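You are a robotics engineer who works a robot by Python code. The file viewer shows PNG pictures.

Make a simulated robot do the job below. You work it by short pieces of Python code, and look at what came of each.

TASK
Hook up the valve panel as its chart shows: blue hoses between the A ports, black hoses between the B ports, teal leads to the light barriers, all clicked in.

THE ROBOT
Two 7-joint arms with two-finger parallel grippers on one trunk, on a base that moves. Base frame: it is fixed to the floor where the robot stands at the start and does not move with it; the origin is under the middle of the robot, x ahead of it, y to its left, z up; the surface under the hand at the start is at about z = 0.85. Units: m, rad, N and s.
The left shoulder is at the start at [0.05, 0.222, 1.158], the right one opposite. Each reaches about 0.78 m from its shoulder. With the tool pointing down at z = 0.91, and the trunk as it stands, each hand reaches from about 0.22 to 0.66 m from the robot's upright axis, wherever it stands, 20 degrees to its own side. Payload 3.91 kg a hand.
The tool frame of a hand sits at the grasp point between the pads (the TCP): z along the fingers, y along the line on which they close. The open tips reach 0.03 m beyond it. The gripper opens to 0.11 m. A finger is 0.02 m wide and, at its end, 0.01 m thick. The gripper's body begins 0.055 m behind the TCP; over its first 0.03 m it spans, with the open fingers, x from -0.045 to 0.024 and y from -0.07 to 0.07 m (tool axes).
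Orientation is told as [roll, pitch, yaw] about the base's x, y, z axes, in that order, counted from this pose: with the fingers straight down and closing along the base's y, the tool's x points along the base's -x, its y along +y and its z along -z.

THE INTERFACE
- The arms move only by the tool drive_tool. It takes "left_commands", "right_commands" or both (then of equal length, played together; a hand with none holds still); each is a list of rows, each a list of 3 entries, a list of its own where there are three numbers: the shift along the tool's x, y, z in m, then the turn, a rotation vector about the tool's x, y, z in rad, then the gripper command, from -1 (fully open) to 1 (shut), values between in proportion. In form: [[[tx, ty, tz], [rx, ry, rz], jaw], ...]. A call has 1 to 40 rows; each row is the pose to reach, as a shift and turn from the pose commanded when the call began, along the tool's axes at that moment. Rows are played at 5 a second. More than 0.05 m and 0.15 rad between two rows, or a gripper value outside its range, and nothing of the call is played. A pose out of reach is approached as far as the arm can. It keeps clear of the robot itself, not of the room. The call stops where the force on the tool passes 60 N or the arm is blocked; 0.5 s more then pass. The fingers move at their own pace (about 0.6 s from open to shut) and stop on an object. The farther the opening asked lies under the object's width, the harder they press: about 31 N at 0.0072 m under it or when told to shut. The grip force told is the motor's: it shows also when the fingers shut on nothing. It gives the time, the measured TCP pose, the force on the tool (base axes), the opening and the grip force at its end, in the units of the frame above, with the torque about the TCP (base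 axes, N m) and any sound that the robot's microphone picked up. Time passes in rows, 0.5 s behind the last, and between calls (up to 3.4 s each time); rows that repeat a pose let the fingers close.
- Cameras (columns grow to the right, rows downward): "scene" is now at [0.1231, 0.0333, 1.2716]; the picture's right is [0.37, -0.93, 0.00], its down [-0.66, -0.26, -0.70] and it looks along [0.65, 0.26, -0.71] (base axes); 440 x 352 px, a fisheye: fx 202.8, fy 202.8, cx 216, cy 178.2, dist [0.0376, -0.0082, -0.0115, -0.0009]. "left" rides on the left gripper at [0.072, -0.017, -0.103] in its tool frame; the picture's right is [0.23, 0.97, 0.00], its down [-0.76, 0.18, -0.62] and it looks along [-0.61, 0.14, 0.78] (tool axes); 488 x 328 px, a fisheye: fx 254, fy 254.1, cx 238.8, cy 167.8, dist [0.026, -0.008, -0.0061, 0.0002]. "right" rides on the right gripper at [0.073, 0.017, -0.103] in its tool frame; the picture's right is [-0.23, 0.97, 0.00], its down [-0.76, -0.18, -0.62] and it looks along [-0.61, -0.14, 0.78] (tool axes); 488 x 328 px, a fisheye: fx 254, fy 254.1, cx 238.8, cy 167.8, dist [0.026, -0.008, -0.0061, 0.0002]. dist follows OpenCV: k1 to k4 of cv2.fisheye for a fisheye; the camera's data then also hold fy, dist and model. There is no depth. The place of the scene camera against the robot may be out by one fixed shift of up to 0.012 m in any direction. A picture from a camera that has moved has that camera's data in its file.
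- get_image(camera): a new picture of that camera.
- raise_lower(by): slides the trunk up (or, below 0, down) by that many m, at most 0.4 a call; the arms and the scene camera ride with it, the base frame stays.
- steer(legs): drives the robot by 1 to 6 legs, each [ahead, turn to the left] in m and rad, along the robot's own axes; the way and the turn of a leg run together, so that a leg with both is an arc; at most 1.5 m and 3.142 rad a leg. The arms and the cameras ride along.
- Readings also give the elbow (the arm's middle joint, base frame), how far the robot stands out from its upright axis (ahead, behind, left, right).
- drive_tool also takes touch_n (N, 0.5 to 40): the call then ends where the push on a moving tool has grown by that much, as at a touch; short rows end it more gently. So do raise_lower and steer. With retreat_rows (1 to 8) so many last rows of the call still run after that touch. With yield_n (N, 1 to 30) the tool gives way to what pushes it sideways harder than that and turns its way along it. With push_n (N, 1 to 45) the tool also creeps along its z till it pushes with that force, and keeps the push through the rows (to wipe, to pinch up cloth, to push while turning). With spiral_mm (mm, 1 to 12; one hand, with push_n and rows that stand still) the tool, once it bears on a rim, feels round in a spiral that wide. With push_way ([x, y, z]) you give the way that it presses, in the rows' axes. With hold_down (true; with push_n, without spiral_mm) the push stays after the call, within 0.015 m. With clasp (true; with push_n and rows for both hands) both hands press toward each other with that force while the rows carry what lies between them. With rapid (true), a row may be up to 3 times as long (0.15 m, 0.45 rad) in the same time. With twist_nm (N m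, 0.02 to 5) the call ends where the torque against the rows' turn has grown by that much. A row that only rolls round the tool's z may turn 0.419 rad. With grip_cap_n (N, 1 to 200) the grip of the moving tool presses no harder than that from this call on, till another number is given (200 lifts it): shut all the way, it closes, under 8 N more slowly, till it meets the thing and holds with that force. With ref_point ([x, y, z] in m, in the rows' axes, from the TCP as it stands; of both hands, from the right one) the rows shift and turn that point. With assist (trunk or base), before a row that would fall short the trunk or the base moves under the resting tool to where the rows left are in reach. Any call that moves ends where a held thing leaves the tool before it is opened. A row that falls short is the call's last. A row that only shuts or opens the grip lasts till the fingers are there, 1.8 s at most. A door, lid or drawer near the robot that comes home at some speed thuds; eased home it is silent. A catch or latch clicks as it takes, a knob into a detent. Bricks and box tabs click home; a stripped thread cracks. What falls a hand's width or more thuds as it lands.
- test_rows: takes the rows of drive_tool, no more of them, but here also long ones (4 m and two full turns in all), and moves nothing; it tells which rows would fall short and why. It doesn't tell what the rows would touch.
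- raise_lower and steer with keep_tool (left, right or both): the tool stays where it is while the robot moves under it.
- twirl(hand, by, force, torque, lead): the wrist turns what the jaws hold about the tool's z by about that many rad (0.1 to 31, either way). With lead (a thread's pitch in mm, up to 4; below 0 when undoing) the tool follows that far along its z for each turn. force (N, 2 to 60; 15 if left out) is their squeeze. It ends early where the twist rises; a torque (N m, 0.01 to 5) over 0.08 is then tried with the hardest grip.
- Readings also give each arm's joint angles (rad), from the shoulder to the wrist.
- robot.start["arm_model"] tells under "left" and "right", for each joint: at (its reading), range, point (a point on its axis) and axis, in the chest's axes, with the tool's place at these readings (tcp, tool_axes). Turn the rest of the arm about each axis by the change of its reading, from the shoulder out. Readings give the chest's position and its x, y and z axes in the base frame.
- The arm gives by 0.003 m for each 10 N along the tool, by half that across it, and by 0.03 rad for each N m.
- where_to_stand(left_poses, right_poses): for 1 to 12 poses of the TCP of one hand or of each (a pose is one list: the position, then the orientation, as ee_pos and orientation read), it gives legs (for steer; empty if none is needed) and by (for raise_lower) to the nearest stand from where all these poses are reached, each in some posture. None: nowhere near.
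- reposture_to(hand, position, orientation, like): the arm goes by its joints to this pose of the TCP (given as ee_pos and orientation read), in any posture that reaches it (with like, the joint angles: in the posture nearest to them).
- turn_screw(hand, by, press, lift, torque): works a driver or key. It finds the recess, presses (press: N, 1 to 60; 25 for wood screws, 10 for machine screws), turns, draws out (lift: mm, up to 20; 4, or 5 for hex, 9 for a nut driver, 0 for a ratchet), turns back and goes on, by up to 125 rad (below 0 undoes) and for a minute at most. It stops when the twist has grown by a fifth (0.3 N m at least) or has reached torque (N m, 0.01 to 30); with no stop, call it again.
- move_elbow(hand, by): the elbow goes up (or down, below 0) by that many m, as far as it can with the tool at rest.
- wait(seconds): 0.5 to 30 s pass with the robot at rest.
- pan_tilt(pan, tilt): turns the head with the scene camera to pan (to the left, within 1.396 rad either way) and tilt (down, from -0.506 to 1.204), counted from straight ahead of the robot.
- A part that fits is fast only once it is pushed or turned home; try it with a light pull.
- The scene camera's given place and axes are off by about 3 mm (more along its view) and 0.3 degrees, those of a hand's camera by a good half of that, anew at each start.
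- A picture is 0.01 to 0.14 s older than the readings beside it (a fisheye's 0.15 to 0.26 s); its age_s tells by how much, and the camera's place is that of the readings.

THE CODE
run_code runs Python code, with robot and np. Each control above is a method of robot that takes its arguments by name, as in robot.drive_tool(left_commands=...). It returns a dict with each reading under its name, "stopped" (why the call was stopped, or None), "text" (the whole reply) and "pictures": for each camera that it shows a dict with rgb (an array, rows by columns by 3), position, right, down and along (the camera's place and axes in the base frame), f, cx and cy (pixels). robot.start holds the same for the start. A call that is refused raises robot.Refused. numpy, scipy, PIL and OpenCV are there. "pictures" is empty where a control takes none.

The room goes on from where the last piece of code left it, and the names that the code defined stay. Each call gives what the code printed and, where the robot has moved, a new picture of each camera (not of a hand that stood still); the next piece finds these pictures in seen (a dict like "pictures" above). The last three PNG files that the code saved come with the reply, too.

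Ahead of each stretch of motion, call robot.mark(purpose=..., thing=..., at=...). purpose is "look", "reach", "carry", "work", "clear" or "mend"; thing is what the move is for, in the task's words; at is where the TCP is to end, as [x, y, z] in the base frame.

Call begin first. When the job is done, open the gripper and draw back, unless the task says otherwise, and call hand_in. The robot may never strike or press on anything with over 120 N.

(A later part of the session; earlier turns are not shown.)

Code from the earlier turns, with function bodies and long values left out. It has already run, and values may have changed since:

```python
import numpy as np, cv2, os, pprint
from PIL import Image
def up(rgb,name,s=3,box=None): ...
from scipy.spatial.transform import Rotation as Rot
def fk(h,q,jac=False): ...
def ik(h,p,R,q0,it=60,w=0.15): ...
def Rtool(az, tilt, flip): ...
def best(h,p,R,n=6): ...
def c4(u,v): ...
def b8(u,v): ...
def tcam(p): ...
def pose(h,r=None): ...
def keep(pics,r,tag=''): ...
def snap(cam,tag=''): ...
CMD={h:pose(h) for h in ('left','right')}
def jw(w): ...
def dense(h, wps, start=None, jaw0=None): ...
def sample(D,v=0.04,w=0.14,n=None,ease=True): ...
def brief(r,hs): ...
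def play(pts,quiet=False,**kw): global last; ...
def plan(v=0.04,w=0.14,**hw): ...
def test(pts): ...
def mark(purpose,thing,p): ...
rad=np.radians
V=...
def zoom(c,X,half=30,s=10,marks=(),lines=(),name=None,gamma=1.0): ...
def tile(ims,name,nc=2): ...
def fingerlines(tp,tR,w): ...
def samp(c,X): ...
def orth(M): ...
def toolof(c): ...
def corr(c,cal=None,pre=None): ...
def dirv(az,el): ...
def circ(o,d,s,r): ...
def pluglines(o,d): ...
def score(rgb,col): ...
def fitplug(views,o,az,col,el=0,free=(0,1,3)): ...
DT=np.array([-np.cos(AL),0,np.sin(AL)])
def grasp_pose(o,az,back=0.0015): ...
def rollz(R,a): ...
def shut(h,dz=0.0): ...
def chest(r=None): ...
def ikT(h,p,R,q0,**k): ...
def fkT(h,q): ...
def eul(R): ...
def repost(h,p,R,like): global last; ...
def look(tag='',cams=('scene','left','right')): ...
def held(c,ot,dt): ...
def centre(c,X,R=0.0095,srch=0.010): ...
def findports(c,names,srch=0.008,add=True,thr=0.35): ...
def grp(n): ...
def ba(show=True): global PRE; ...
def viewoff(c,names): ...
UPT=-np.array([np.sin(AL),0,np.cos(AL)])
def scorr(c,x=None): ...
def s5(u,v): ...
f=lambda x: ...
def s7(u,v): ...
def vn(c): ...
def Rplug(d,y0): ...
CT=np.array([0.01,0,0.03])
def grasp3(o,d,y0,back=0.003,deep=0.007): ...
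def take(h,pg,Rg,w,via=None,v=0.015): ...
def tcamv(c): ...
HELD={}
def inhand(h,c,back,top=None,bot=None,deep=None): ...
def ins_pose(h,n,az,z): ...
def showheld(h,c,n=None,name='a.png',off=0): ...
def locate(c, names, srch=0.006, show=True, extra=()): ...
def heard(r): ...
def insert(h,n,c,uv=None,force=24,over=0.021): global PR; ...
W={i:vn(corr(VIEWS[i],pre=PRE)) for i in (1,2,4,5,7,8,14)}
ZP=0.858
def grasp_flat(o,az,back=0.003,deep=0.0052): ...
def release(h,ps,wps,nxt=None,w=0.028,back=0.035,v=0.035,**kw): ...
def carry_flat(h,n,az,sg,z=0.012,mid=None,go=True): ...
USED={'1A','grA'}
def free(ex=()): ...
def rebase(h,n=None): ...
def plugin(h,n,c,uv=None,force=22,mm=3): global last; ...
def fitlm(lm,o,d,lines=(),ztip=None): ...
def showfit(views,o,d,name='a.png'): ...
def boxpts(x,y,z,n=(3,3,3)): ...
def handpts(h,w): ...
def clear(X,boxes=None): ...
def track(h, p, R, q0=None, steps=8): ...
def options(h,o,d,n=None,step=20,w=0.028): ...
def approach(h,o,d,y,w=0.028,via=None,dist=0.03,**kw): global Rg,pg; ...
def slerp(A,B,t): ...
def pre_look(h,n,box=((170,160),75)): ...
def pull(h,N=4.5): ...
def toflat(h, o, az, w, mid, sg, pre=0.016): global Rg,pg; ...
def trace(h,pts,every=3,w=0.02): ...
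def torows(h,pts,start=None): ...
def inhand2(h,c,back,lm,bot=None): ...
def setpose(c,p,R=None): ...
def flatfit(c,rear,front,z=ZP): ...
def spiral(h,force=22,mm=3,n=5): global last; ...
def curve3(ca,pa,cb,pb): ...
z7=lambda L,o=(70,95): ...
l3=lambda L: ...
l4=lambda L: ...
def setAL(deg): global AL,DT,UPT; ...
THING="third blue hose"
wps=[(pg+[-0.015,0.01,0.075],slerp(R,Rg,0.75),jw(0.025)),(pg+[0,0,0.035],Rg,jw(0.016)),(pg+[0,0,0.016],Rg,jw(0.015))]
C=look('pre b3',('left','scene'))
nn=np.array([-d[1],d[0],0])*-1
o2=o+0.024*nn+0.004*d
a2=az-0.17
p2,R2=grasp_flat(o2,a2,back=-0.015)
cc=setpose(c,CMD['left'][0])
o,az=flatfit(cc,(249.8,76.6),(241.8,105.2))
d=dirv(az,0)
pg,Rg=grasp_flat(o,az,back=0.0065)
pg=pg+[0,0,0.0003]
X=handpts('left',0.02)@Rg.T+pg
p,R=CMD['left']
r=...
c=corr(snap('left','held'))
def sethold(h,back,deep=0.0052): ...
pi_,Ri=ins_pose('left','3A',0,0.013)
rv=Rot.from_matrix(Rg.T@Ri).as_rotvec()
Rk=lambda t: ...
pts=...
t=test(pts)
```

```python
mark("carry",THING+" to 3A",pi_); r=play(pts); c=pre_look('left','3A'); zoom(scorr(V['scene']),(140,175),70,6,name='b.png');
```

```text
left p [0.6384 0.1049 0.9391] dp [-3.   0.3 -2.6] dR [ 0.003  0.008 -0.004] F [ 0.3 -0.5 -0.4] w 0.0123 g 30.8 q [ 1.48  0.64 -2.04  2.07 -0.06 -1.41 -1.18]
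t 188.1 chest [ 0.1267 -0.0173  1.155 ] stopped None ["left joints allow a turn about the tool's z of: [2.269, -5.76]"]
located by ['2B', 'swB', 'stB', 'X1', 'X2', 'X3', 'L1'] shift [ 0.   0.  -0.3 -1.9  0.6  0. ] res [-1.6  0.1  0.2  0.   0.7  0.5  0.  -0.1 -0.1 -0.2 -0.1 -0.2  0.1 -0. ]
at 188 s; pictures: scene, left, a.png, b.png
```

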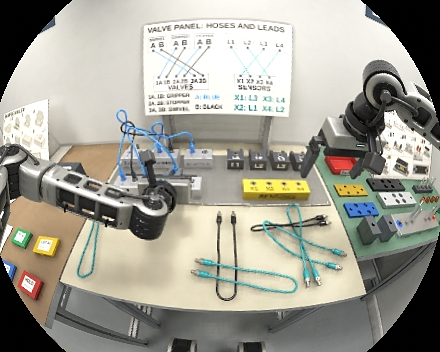

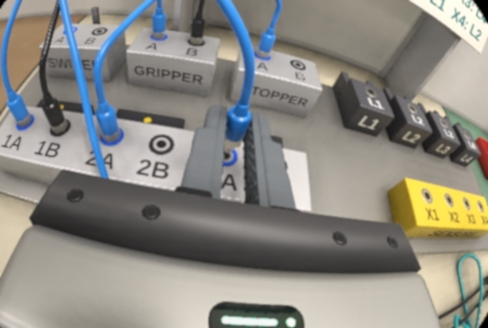

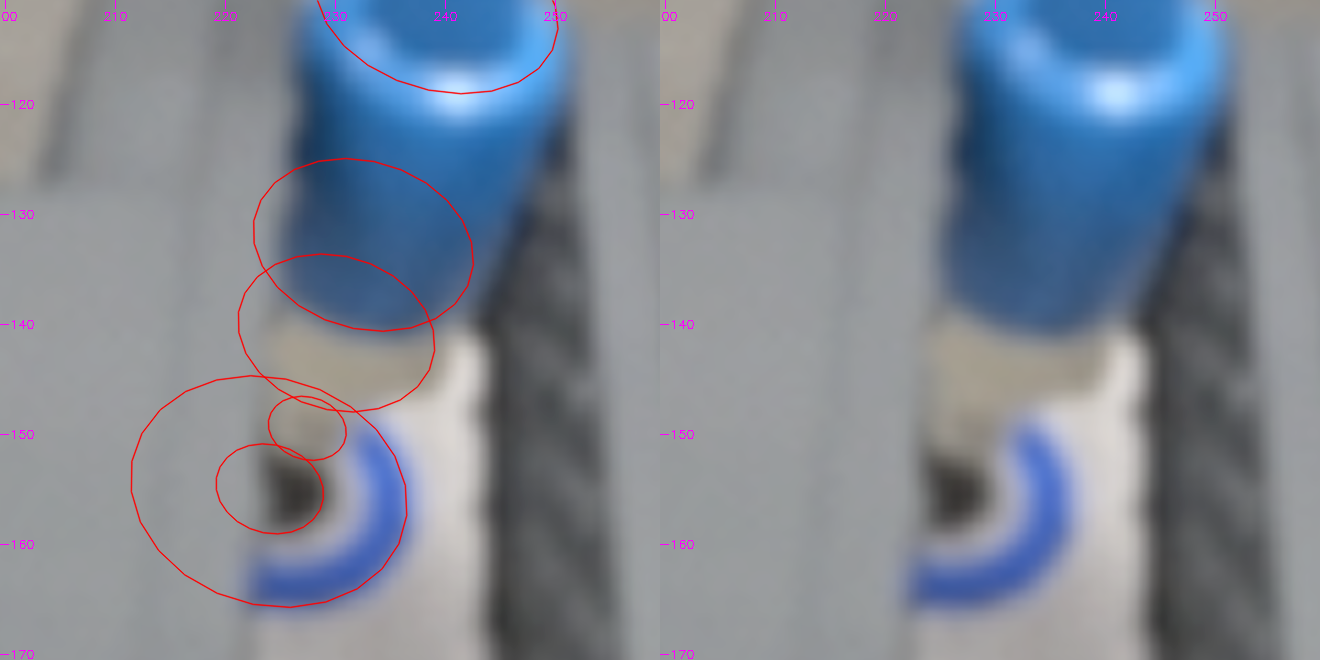

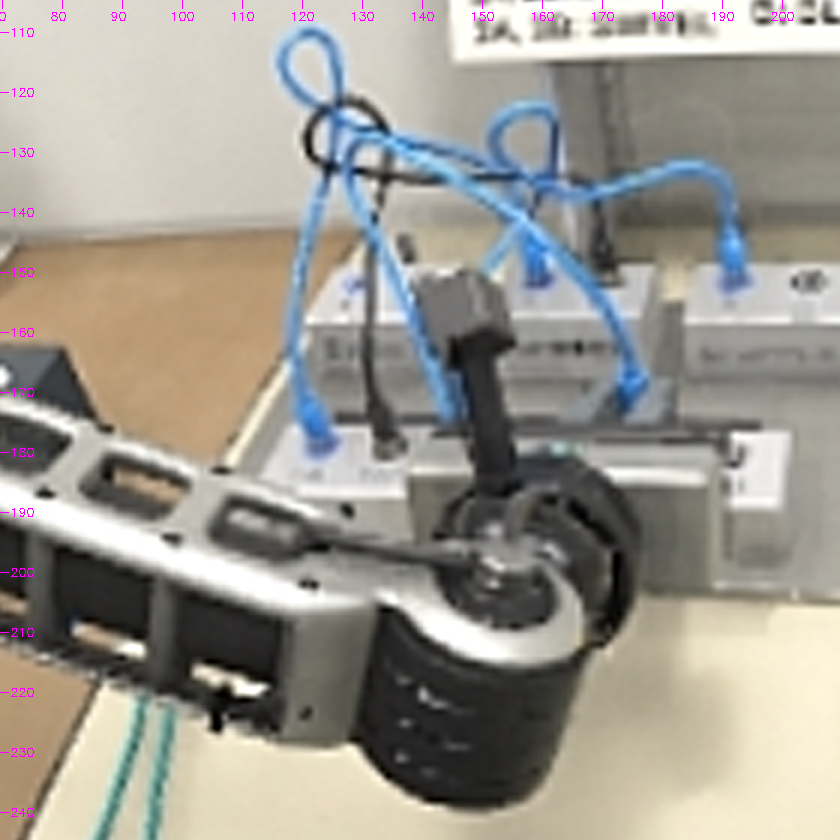

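```python
r,c2=plugin('left','3A',c,uv=(225.0,155.3))
assert heard(r); Fz,ps=pull('left'); assert Fz<-2.5
USED.add('3A')
r=release('left',ps,[(np.array([0.565,0.11,0.965]),Rtool(0,rad(58),1),jw(0.04)),(np.array([0.54,0.145,1.0]),Rtool(0,rad(45),1),jw(0.06))],("third blue hose, second plug",[0.54,0.145,1.0]),w=0.024)
C=look('after 3A',('left','scene')); c=locate(C['left'],free()); cs=scorr(C['scene'])
tile([zoom(c,(215,85),70,5),zoom(cs,(150,185),44,8)],'a.png')
```

```text
correction [  2.5  -0.2 -10.4] turn [ 0.001 -0.007  0.   ]
left p [0.6404 0.1054 0.9148] dp [ -0.8   1.7 -15.9] dR [ 0.003 -0.03   0.003] F [-1.1  1.1  2.5] w 0.0123 g 31.5 q [ 1.4   0.61 -2.06  2.   -0.17 -1.41 -1.14]
t 192.4 chest [ 0.1263 -0.0173  1.1546] stopped stopped in row 5 (left hand): it sank and bears again, or is held from two sides; the commanded pose is now the measured one ["left joints allow a turn about the tool's z of: [2.269, -5.585]", 'the left tool went since the first touch: [-0.0003, 0.0001, -0.0076]', 'heard: snap', 'stopped in row 5 (left hand): it sank and bears again, or is held from two sides; the commanded pose is now the measured one']
tip rel. port [  1.2  -0.  -11.4]
pull [-0.6 -2.  -6.5] []
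released, F [-0.4  0.5  0.4] []
left p [0.5398 0.1441 0.9963] dp [-0.2 -0.9 -3.7] dR [-0.004  0.002 -0.008] F [-0.4 -0.9  0.5] w 0.0626 g 0.1 q [ 1.7   0.93 -1.83  2.45  0.71 -1.42 -1.49]
t 196.7 chest [ 0.1264 -0.0173  1.1561] stopped None ["left joints allow a turn about the tool's z of: [1.92, -5.934]"]
located by ['2B', '3B', 'X1', 'X2', 'X3', 'X4', 'L1'] shift [-0.1  0.5  1.2 -2.3 -1.   2. ] res [-0.4 -0.   0.1  0.2  0.1 -0.1  0.1 -0.2  0.  -0.1  0.   0.1  0.1  0. ]
at 197 s; pictures: scene, left, a.png
```

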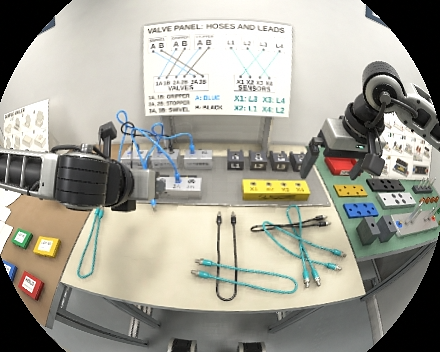

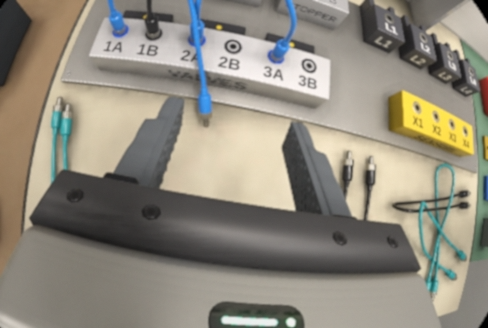

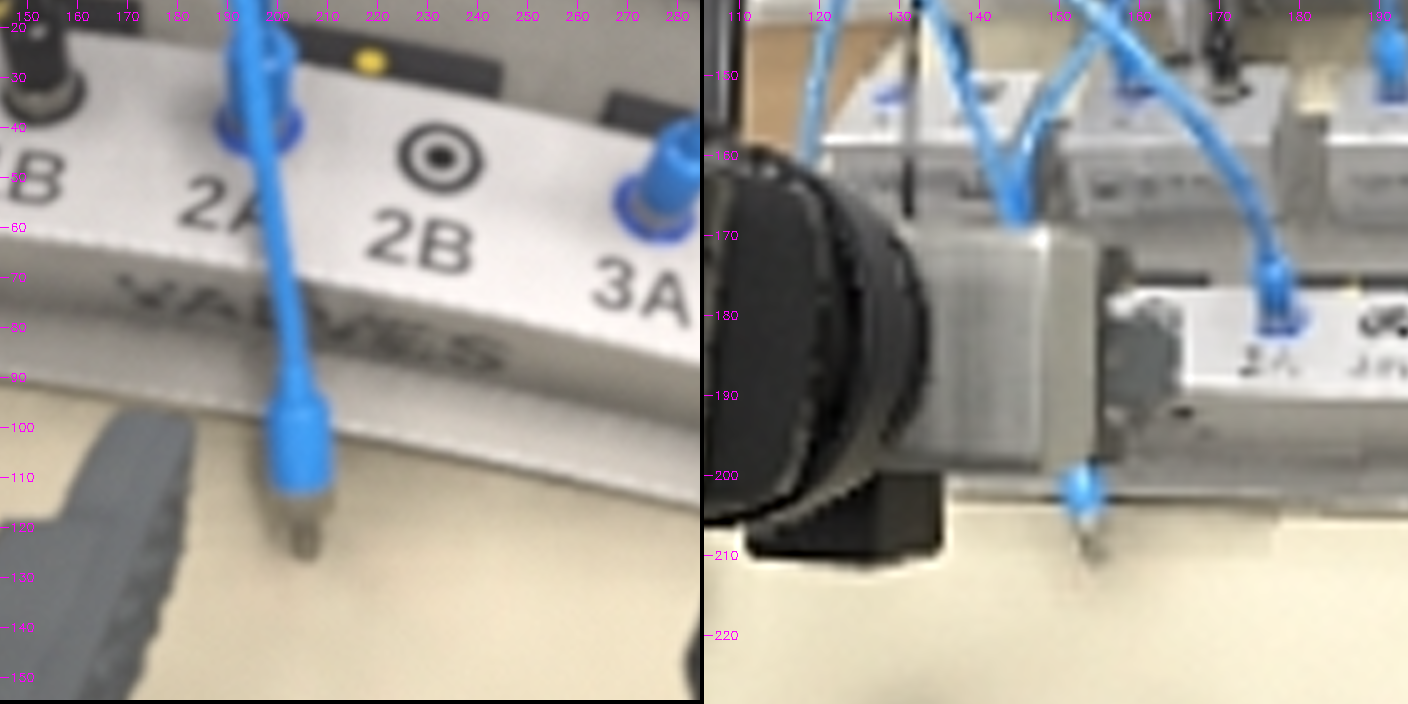

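```python
setAL(45); CMD['left']=(c['tp'],CMD['left'][1])
o,d=fitlm([(c,0.027,(205.7,125.0),0.8),(c,-0.0095,(204,96.3),1),(c,0.0095,(204.7,110),1),(cs,0.002,(152.7,201.5),1),(cs,0.027,(154,209.5),1.2)],np.array([0.61,0.17,0.875]),np.array([-0.5,-0.2,-0.8]),[(c,(201.5,78),1.2)],ztip=0.8535)
showfit([c,cs],o,d); opt=options('left',o,d,step=15); c_old=c
sethold('left',0.003,0.0062)
for a_ in (0,-15,-30,-45):
    p,R=ins_pose('left','swA',rad(a_),0); q,e,m=track('left',p,R); print(a_,q.round(2),round(e,3),round(m,2))
```

```text
o [0.606  0.1669 0.8754] d [-0.571 -0.208 -0.795] tip [0.5906 0.1613 0.854 ] res [ 0.1 -0.8 -0.6 -0.6  0.   1.2 -0.3  0.5  0.4  1.1  0.5  0.3] sd [0.0012 0.0005 0.0018 0.0633 0.0286]
-45 z [ 0.01  0.26 -0.96] y [ 0.58 -0.79 -0.21] clear -0.001 turn 0.95 ik 0.000 margin 0.42 [ 1.6  0.6 -1.8  1.6  1.4 -1.6 -1.5]
-30 z [ 0.1   0.11 -0.99] y [ 0.41 -0.91 -0.06] clear 0.006 turn 0.78 ik 0.000 margin 0.58 [ 1.5  0.7 -1.8  1.7  1.4 -1.4 -1.7]
-15 z [ 0.16 -0.07 -0.99] y [ 0.21 -0.97  0.1 ] clear 0.012 turn 0.68 ik 0.000 margin 0.71 [ 1.5  0.8 -1.7  1.8  1.4 -1.2 -1.9]
0 z [ 0.18 -0.25 -0.95] y [ 0.   -0.97  0.25] clear 0.012 turn 0.66 ik 0.000 margin 0.70 [ 1.5  0.9 -1.7  1.8  1.5 -1.1 -2.2]
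15 z [ 0.16 -0.42 -0.89] y [-0.21 -0.9   0.39] clear 0.007 turn 0.73 ik 0.000 margin 0.36 [ 1.5  1.  -1.7  1.8  1.7 -0.9 -2.6]
30 z [ 0.1  -0.58 -0.81] y [-0.41 -0.77  0.49] clear 0.004 turn 0.88 ik 0.037 margin 0.03 [ 1.3  1.  -1.5  1.7  1.9 -1.  -3. ]
0 [ 1.56  0.88 -1.81  1.37  1.04 -0.69 -2.31] 0.0 0.69
-15 [ 1.57  0.91 -1.84  1.28  1.49 -0.54 -2.92] 0.0 0.08
-30 [ 1.26  0.89 -1.29  1.11  1.69 -0.78 -2.97] 0.184 0.03
-45 [ 1.15  0.73 -0.89  0.82  1.68 -1.1  -2.97] 0.33 0.03
at 197 s; pictures: a.png
```

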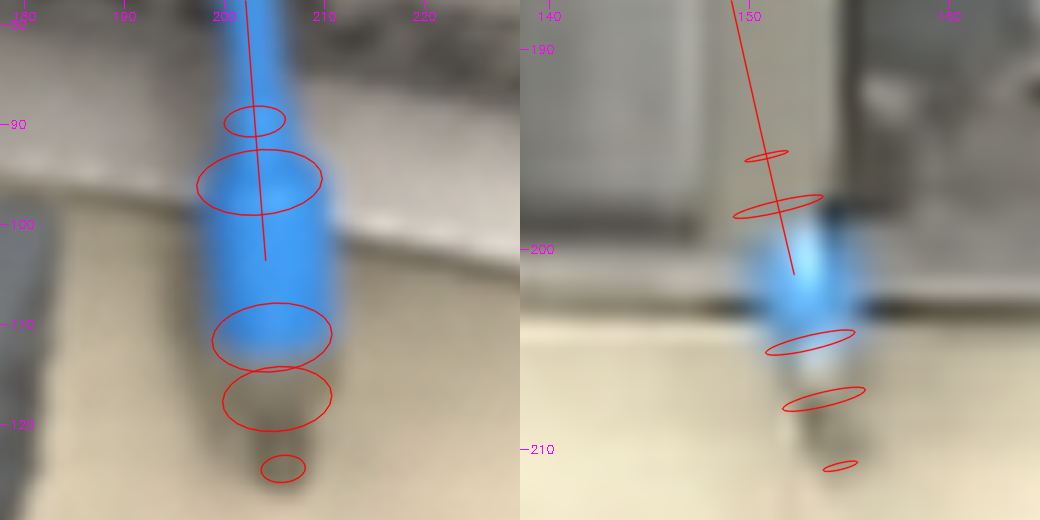

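```python
y=opt[-15][1][:,1]; c=approach('left',o,d,y)
```

```text
7 rows: every row is in reach
left p [0.5863 0.1721 0.9381] dp [-0.9  2.9  1.5] dR [-0.006  0.003 -0.005] F [ 0.5  0.4 -1. ] w 0.0285 g 0.1 q [ 1.62  0.87 -1.74  1.87  1.47 -1.29 -1.89]
t 199.1 chest [ 0.1265 -0.0174  1.1561] stopped None ["left joints allow a turn about the tool's z of: [1.047, -4.887]"]
located by ['2B', 'X1', 'X2'] shift [-0.3  0.4  0.1 -1.1 -0.   3.1] res [-0.1  0.1  0.1 -0.   0.1 -0. ]
at 199 s; pictures: scene, left, a.png
```

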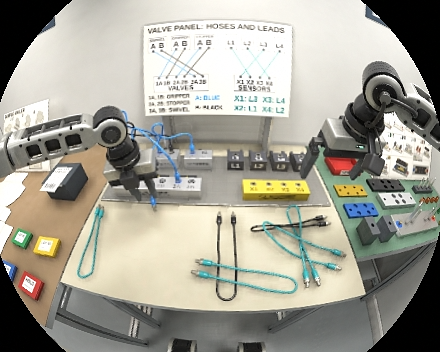

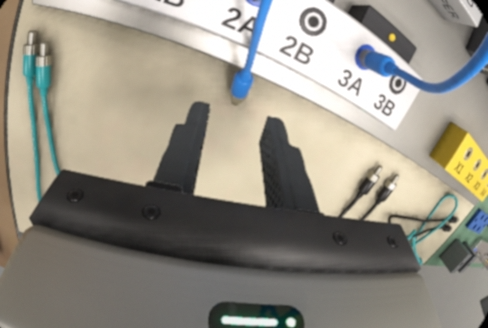

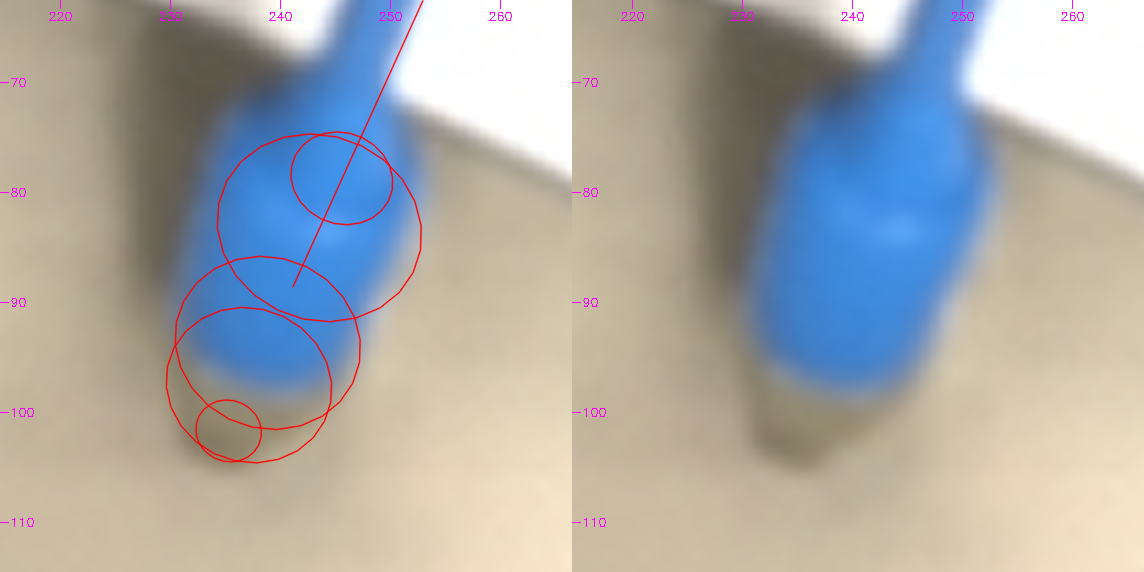

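```python
o,d=fitlm([(c_old,0.027,(205.7,125.0),1.2),(c_old,-0.0095,(204,96.3),1.5),(c_old,0.0095,(204.7,110),1.5),(c,0.027,(235,102.5),0.7),(c,-0.0095,(244,77),0.7),(c,0.0095,(238.8,90.8),0.7)],o,d,ztip=0.8535)
pg,Rg=grasp3(o,d,y,deep=0.0062); print(clear(handpts('left',0.028)@Rg.T+pg))
r=take('left',pg,Rg,0.028); assert 0.011<r['left_width']<0.014
c=corr(snap('left','held')); sethold('left',0.003,0.0062); showheld('left',c,name='b.png')
pi_,Ri=ins_pose('left','swA',rad(-3),0.013); p,R=CMD['left']
pts=plan(v=0.03,left=[(p+[-0.012,0.003,0.05],slerp(R,Ri,0.15),1),(np.array([0.575,0.23,1.0]),slerp(R,Ri,0.8),1),(np.array([0.61,0.32,1.03]),Ri,1),(np.array([0.70,0.345,1.025]),Ri,1),(pi_+[-0.005,0.012,0.03],Ri,1),(pi_,Ri,1)]); t=test(pts); assert 'every row' in t['text']
mark("carry",THING+" to SWIVEL A",pi_); r=play(pts); c=pre_look('left','swA')
```

```text
o [0.6082 0.1672 0.8718] d [-0.683 -0.226 -0.694] tip [0.5897 0.1611 0.853 ] res [ 0.1  0.3 -0.4 -1.3 -0.   0.6 -0.1 -0.3  0.  -0.1  0.1  0.5 -0.3] sd [0.0003 0.0004 0.0012 0.0231 0.0206]
0.007559361127283837
left p [0.6065 0.1672 0.8992] dp [ 2.  -2.1 -0.2] dR [-0.002  0.001 -0.007] F [-0.2 -0.  -0.1] w 0.0122 g 31.2 q [ 1.55  0.76 -1.76  1.63  1.61 -1.28 -2.06]
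t 201.4 chest [ 0.1265 -0.0163  1.1554] stopped None ["left joints allow a turn about the tool's z of: [0.873, -5.061]"]
18 rows: every row is in reach
left p [0.7794 0.2992 0.9548] dp [ 3.3 -1.8 -4.5] dR [-0.003  0.004 -0.003] F [-0.5  0.2  1.3] w 0.0122 g 31.4 q [ 1.59  0.88 -1.81  1.36  1.15 -0.68 -2.44]
t 205.5 chest [ 0.1263 -0.0171  1.1526] stopped None ["left joints allow a turn about the tool's z of: [0.698, -6.283]"]
no ports seen
at 205 s; pictures: scene, left, b.png, a.png
```

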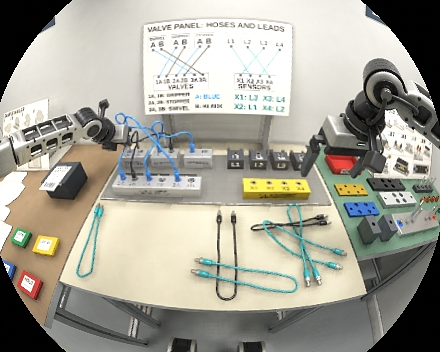

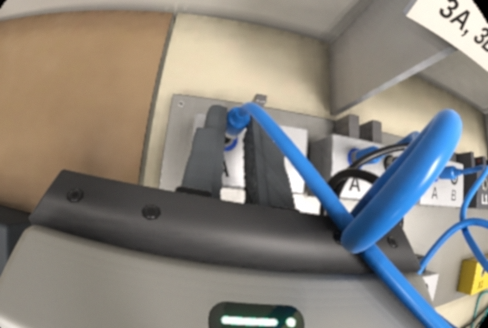

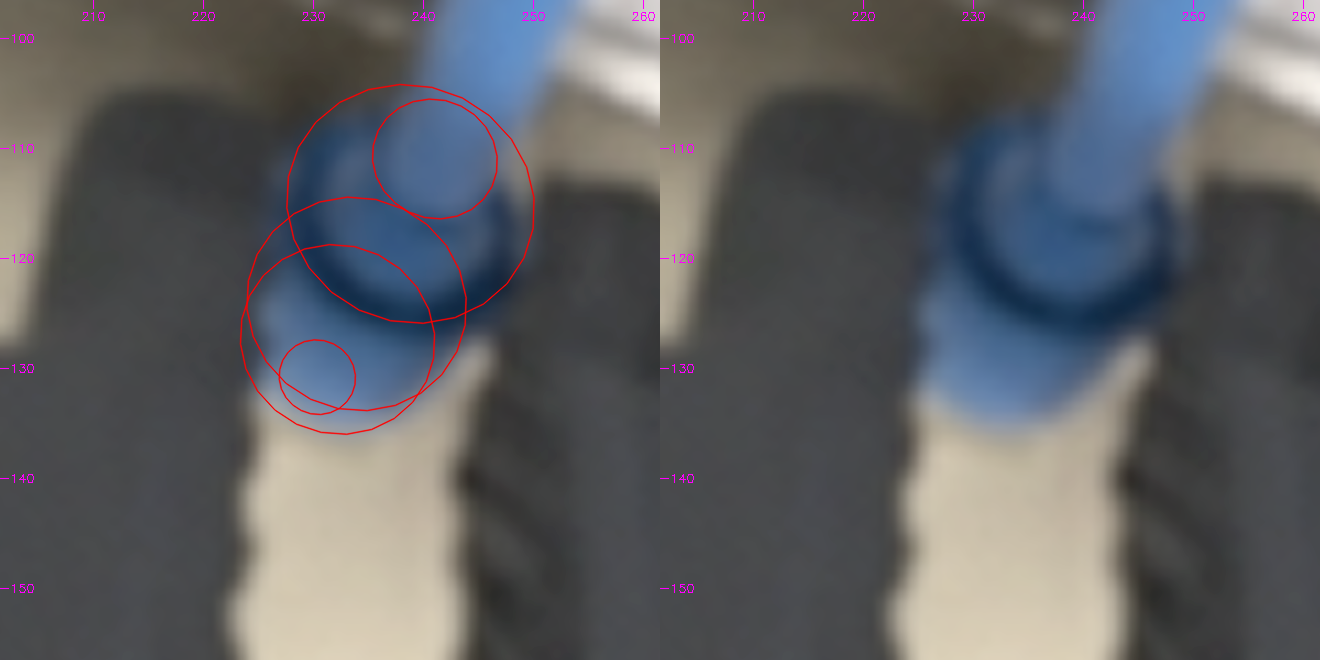

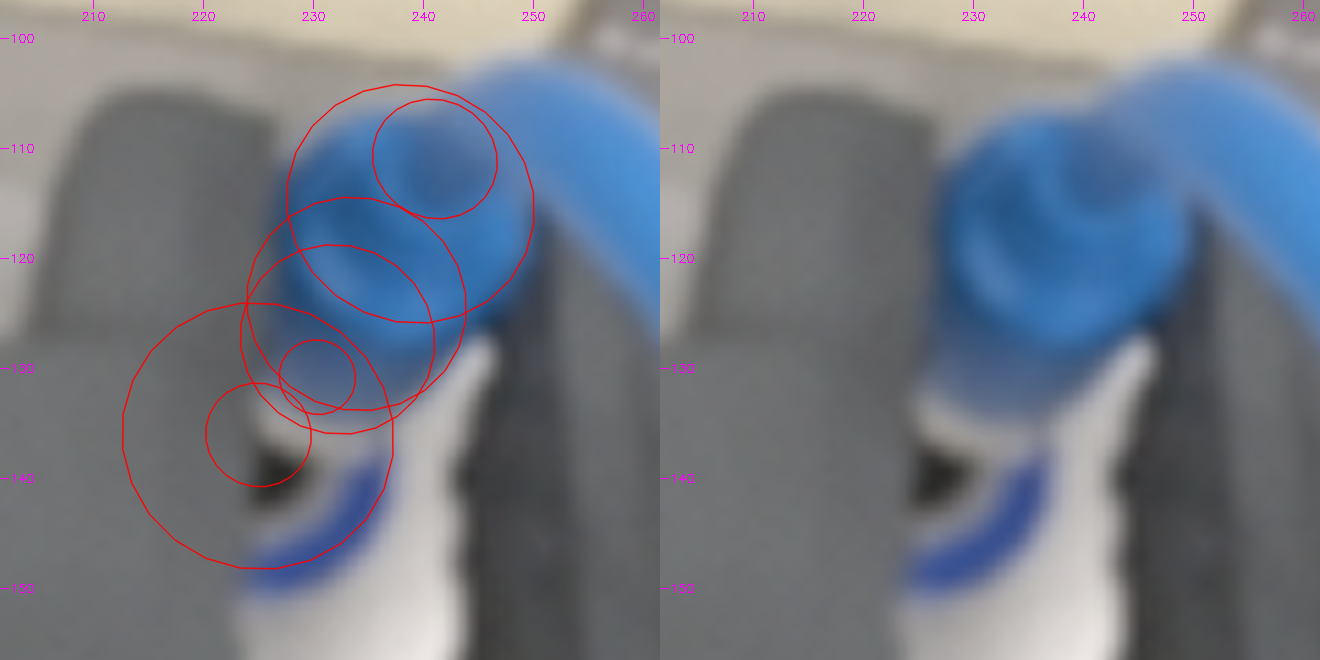

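```python
inhand('left',c,0.003,106.3,135.3)
r,c2=plugin('left','swA',c,uv=(224.8,138.5))
if heard(r): Fz,ps=pull('left')
zoom(scorr(snap('scene')),(140,145),60,7,name='b.png');
```

```text
deep 0.0074 tilt 0.020 extent [106.2701 135.332 ]
correction [ -3.    1.9 -10.4] turn [0.005 0.017 0.   ]
left p [0.7744 0.3026 0.9379] dp [ -1.3   2.  -10.8] dR [-0.01  -0.024 -0.004] F [-3.1  1.3  3.2] w 0.0122 g 30.8 q [ 1.54  0.89 -1.8   1.36  1.1  -0.63 -2.42]
t 209.4 chest [ 0.1258 -0.0173  1.1523] stopped stopped in row 5 (left hand): it sank and bears again, or is held from two sides; the commanded pose is now the measured one ["left joints allow a turn about the tool's z of: [0.698, -6.283]", 'the left tool went since the first touch: [-0.0008, 0.0002, -0.0079]', 'heard: snap', 'stopped in row 5 (left hand): it sank and bears again, or is held from two sides; the commanded pose is now the measured one']
no ports seen
tip rel. port [-1.1 -0.1 -8.6]
pull [-1.7 -0.6 -7.2] []
at 210 s; pictures: scene, left, b.png
```

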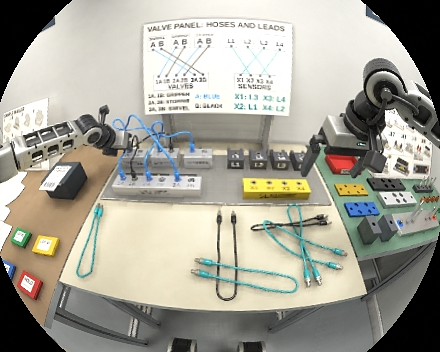

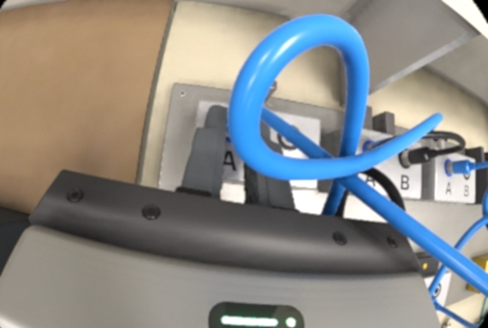

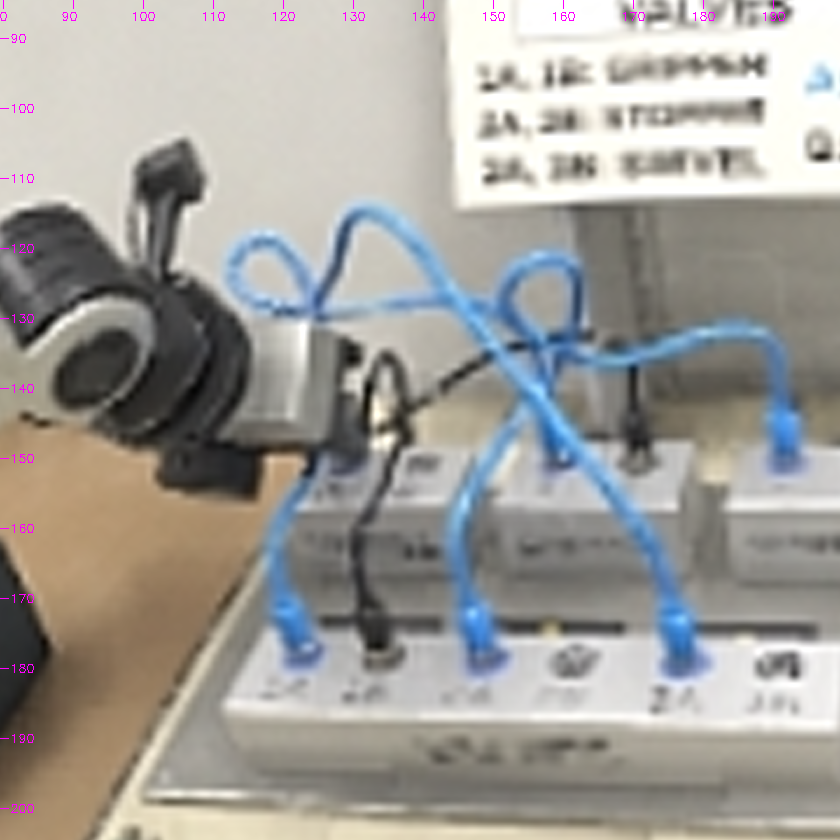

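```python
USED.add('swA'); setAL(22)
o,az,_,e=fitplug([W[8],W[4],c_old],np.array([0.568,-0.013,ZP]),0,'black'); print(o,az,e)
az=0.0; R=CMD['left'][1]
wps=toflat('left',o,az,0.024,[((0.68,0.335,1.03),0.0),((0.575,0.29,1.03),0.08),((0.545,0.12,1.0),0.4)],-1,pre=0.018)
pts=plan(left=[(ps-0.035*R[:,2],R,jw(0.024))]+wps+[(pg,Rg,jw(0.024))]); trace('left',pts['left'],6); t=test(pts); assert 'every row' in t['text']
r=release('left',ps,wps,("second black hose, first plug",pg),w=0.022); THING="second black hose"
C=look('pre k2',('left','scene')); c=C['left']; print(c['tp']-CMD['left'][0]); cc=setpose(c,CMD['left'][0])
tile([zoom(cc,o,36,9,lines=pluglines(o,dirv(az,0)),gamma=0.8),zoom(scorr(C['scene']),(160,150),54,6)],'a.png')
```

```text
[ 0.5659 -0.0131  0.858 ] 0.002543158067607198 0.29458182344158856
1 [0.757 0.302 0.96 ] [ 1.59  0.97 -1.8   1.49  1.08 -0.7  -2.38] 0.000 elbow [0.37 0.44 1.15]
7 [0.574 0.289 1.03 ] [ 1.76  1.44 -1.72  2.32  0.94 -1.11 -1.87] 0.000 elbow [0.24 0.5  1.16]
13 [0.546 0.154 1.007] [ 1.63  0.85 -1.65  2.38  0.87 -1.65 -0.53] 0.000 elbow [0.39 0.41 1.17]
19 [ 0.56  -0.01   0.973] [ 1.47  0.21 -1.54  1.88  0.94 -1.84  0.36] 0.000 elbow [0.47 0.24 1.12]
25 [ 0.561 -0.013  0.947] [ 1.32  0.25 -1.43  1.84  0.93 -1.79  1.04] 0.000 elbow [0.47 0.26 1.08]
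30 [ 0.561 -0.013  0.884] [ 1.15  0.3  -1.43  1.83  0.8  -1.64  1.45] 0.000 elbow [0.45 0.27 1.04]
30 rows: every row is in reach
released, F [-0.5  0.8 -0.6] []
left p [ 0.5623 -0.013   0.9006] dp [ 1.4  0.  -1.8] dR [-0.    -0.001 -0.001] F [-0.5 -0.3  0.7] w 0.0233 g 0.1 q [ 1.19  0.3  -1.41  1.84  0.84 -1.66  1.45]
t 218.2 chest [ 0.1263 -0.0171  1.1516] stopped None ["left joints allow a turn about the tool's z of: [4.712, -2.443]"]
[ 0.0017  0.     -0.0017]
at 218 s; pictures: scene, left, a.png
```

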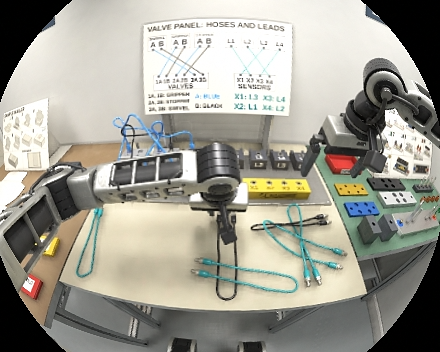

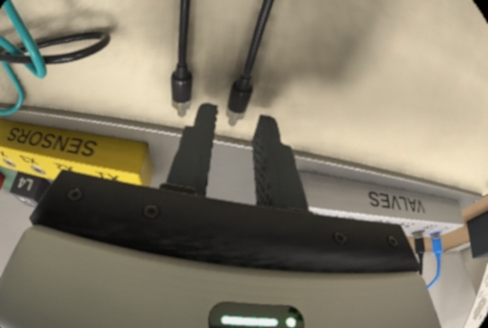

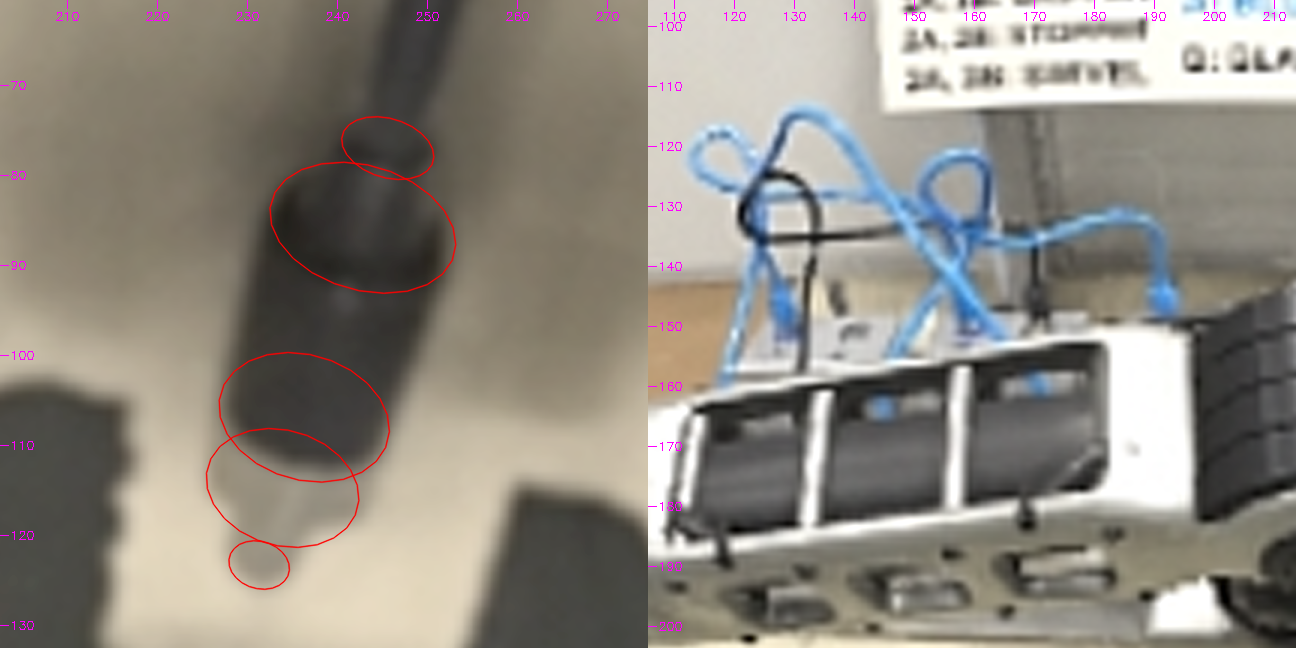

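```python
pg,Rg=grasp_flat(o+[-0.0005,0,0.0003],0.0,back=0.0065)
r=take('left',pg,Rg,0.023,v=0.01); assert 0.011<r['left_width']<0.014
c=corr(snap('left','held')); sethold('left',0.0065); showheld('left',c,name='b.png')
pi_,Ri=ins_pose('left','2B',0,0.013); mark("carry",THING+" to 2B",pi_)
pts=plan(v=0.02,left=[(pg+[0.025,0,0.016],Rg,1),(pg+[0.08,0,0.035],Rg,1)]); t=test(pts); assert 'every row' in t['text']; print(min(clear(handpts('left',0.013)@R_.T+p_) for p_,R_,_ in pts['left'][1:]))
r=play(pts); zoom(scorr(snap('scene')),(235,250),55,7,name='a.png');
```

```text
left p [ 0.5564 -0.0124  0.8831] dp [-0.5  0.7 -1.6] dR [ 0.004  0.002 -0.003] F [-0.2 -0.  -0.2] w 0.0121 g 31.0 q [ 1.16  0.3  -1.44  1.84  0.81 -1.64  1.46]
t 220.2 chest [ 0.1263 -0.0171  1.1516] stopped None ["left joints allow a turn about the tool's z of: [4.887, -2.269]"]
6 rows: every row is in reach
0.017507833397309658
left p [ 0.6387 -0.0128  0.9187] dp [ 1.8  0.2 -1. ] dR [ 0.004  0.002 -0.003] F [ 0.4 -0.6 -0.2] w 0.0121 g 30.9 q [ 1.25  0.24 -1.35  1.53  0.89 -1.57  1.23]
t 221.8 chest [ 0.1263 -0.0171  1.1516] stopped None ["left joints allow a turn about the tool's z of: [4.363, -2.618]"]
at 222 s; pictures: scene, left, b.png, a.png
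```

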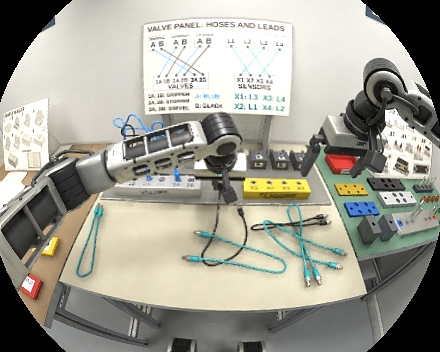

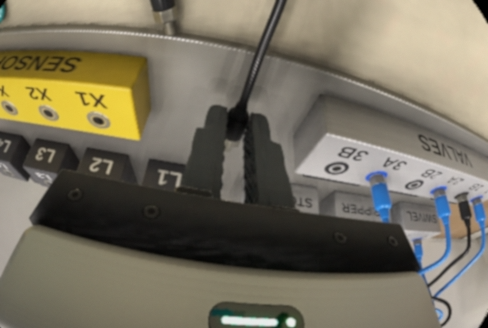

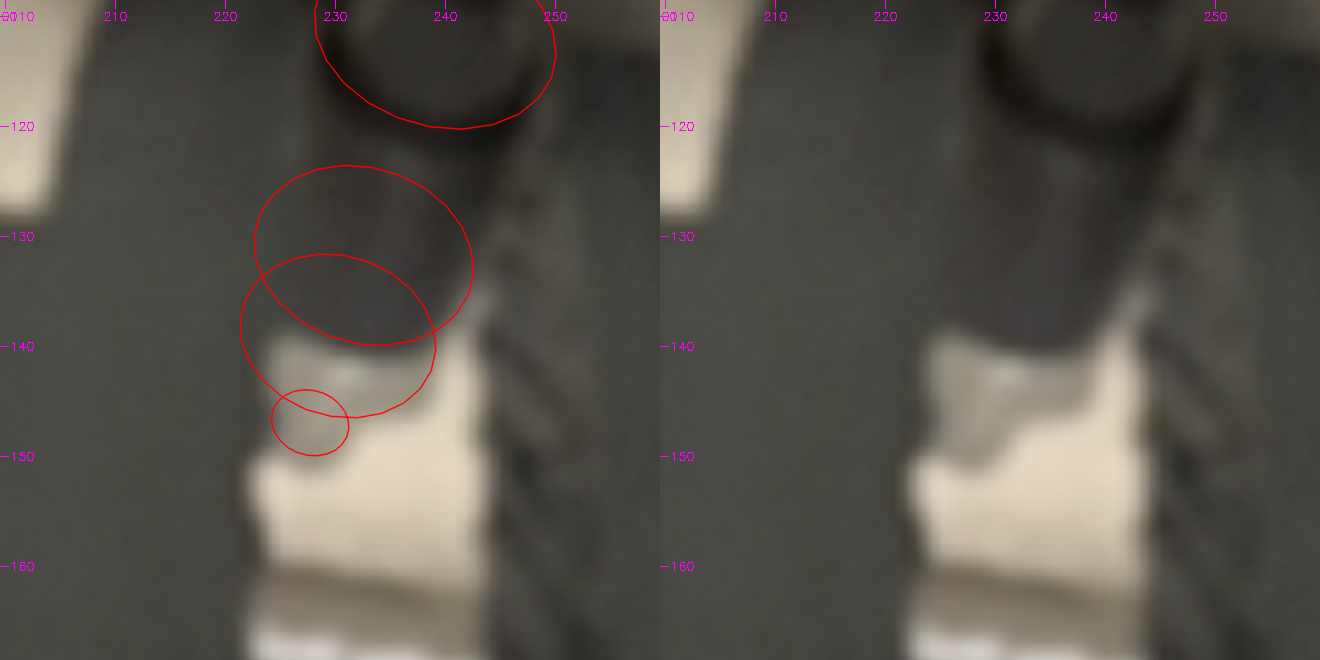

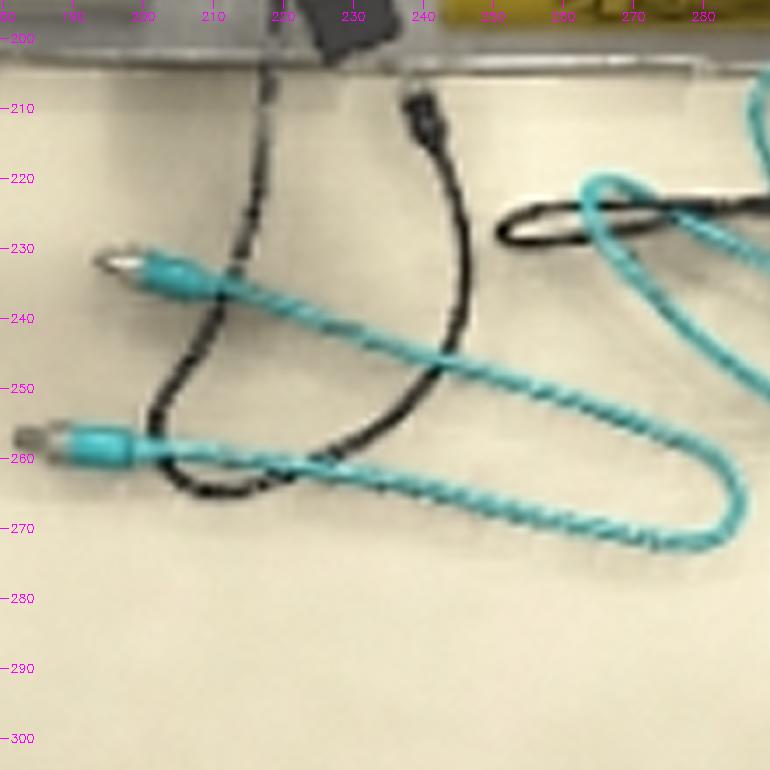

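```python
p,R=CMD['left']
pts=plan(v=0.02,left=[(p+[0.015,-0.005,0.05],R,1),(p+[0.025,-0.005,0.125],R,1)]); t=test(pts); assert 'every row' in t['text']
r=play(pts); zoom(scorr(snap('scene')),(235,225),65,7,name='a.png');
```

```text
8 rows: every row is in reach
left p [ 0.6617 -0.0185  1.0433] dp [-0.2 -0.4 -1.4] dR [ 0.004 -0.    -0.003] F [-0.  -0.1  0.4] w 0.0121 g 30.9 q [ 1.48  0.16 -1.21  1.4   1.05 -1.74  1.12]
t 223.7 chest [ 0.1263 -0.0171  1.1514] stopped None ["left joints allow a turn about the tool's z of: [4.189, -2.094]"]
at 224 s; pictures: scene, left, a.png
```

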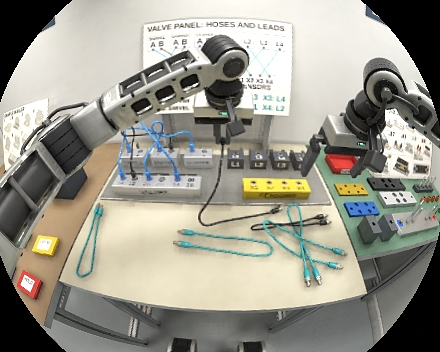

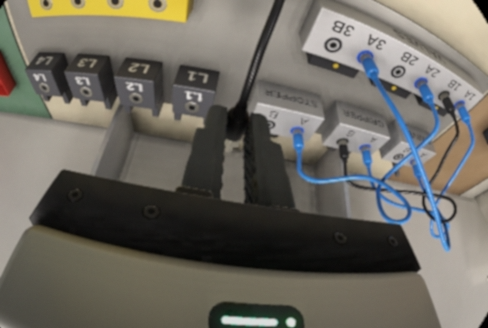

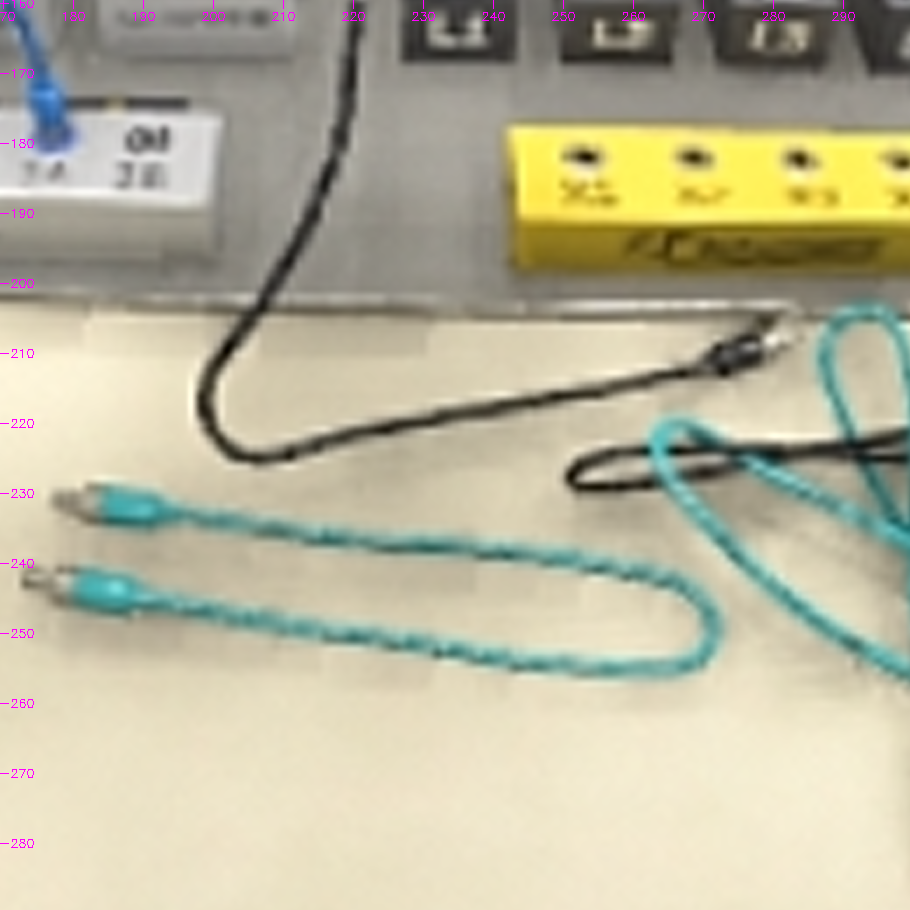

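```python
print(CMD['left'])
print(pose('left'))
```

```text
(array([ 0.6619, -0.0181,  1.0447]), array([[-0.9272,  0.    ,  0.3746],
       [ 0.    ,  1.    ,  0.    ],
       [-0.3746,  0.    , -0.9272]]))
(array([ 0.6617, -0.0185,  1.0433]), array([[-0.9272,  0.0025,  0.3746],
       [ 0.0037,  1.    ,  0.0025],
       [-0.3746,  0.0037, -0.9272]]))
at 224 s; pictures: none, as the robot has not moved
```

```python
C=look('now',('left','right','scene'))
Image.fromarray(up(C['scene']['rgb'],3) if False else cv2.resize(C['scene']['rgb'],None,fx=3,fy=3,interpolation=cv2.INTER_CUBIC)).save('a.png')
Image.fromarray(cv2.resize(C['left']['rgb'],None,fx=2.5,fy=2.5,interpolation=cv2.INTER_CUBIC)).save('b.png')
Image.fromarray(cv2.resize(C['right']['rgb'],None,fx=2.5,fy=2.5,interpolation=cv2.INTER_CUBIC)).save('c.png')
```

```text
at 224 s; pictures: a.png, b.png, c.png
```

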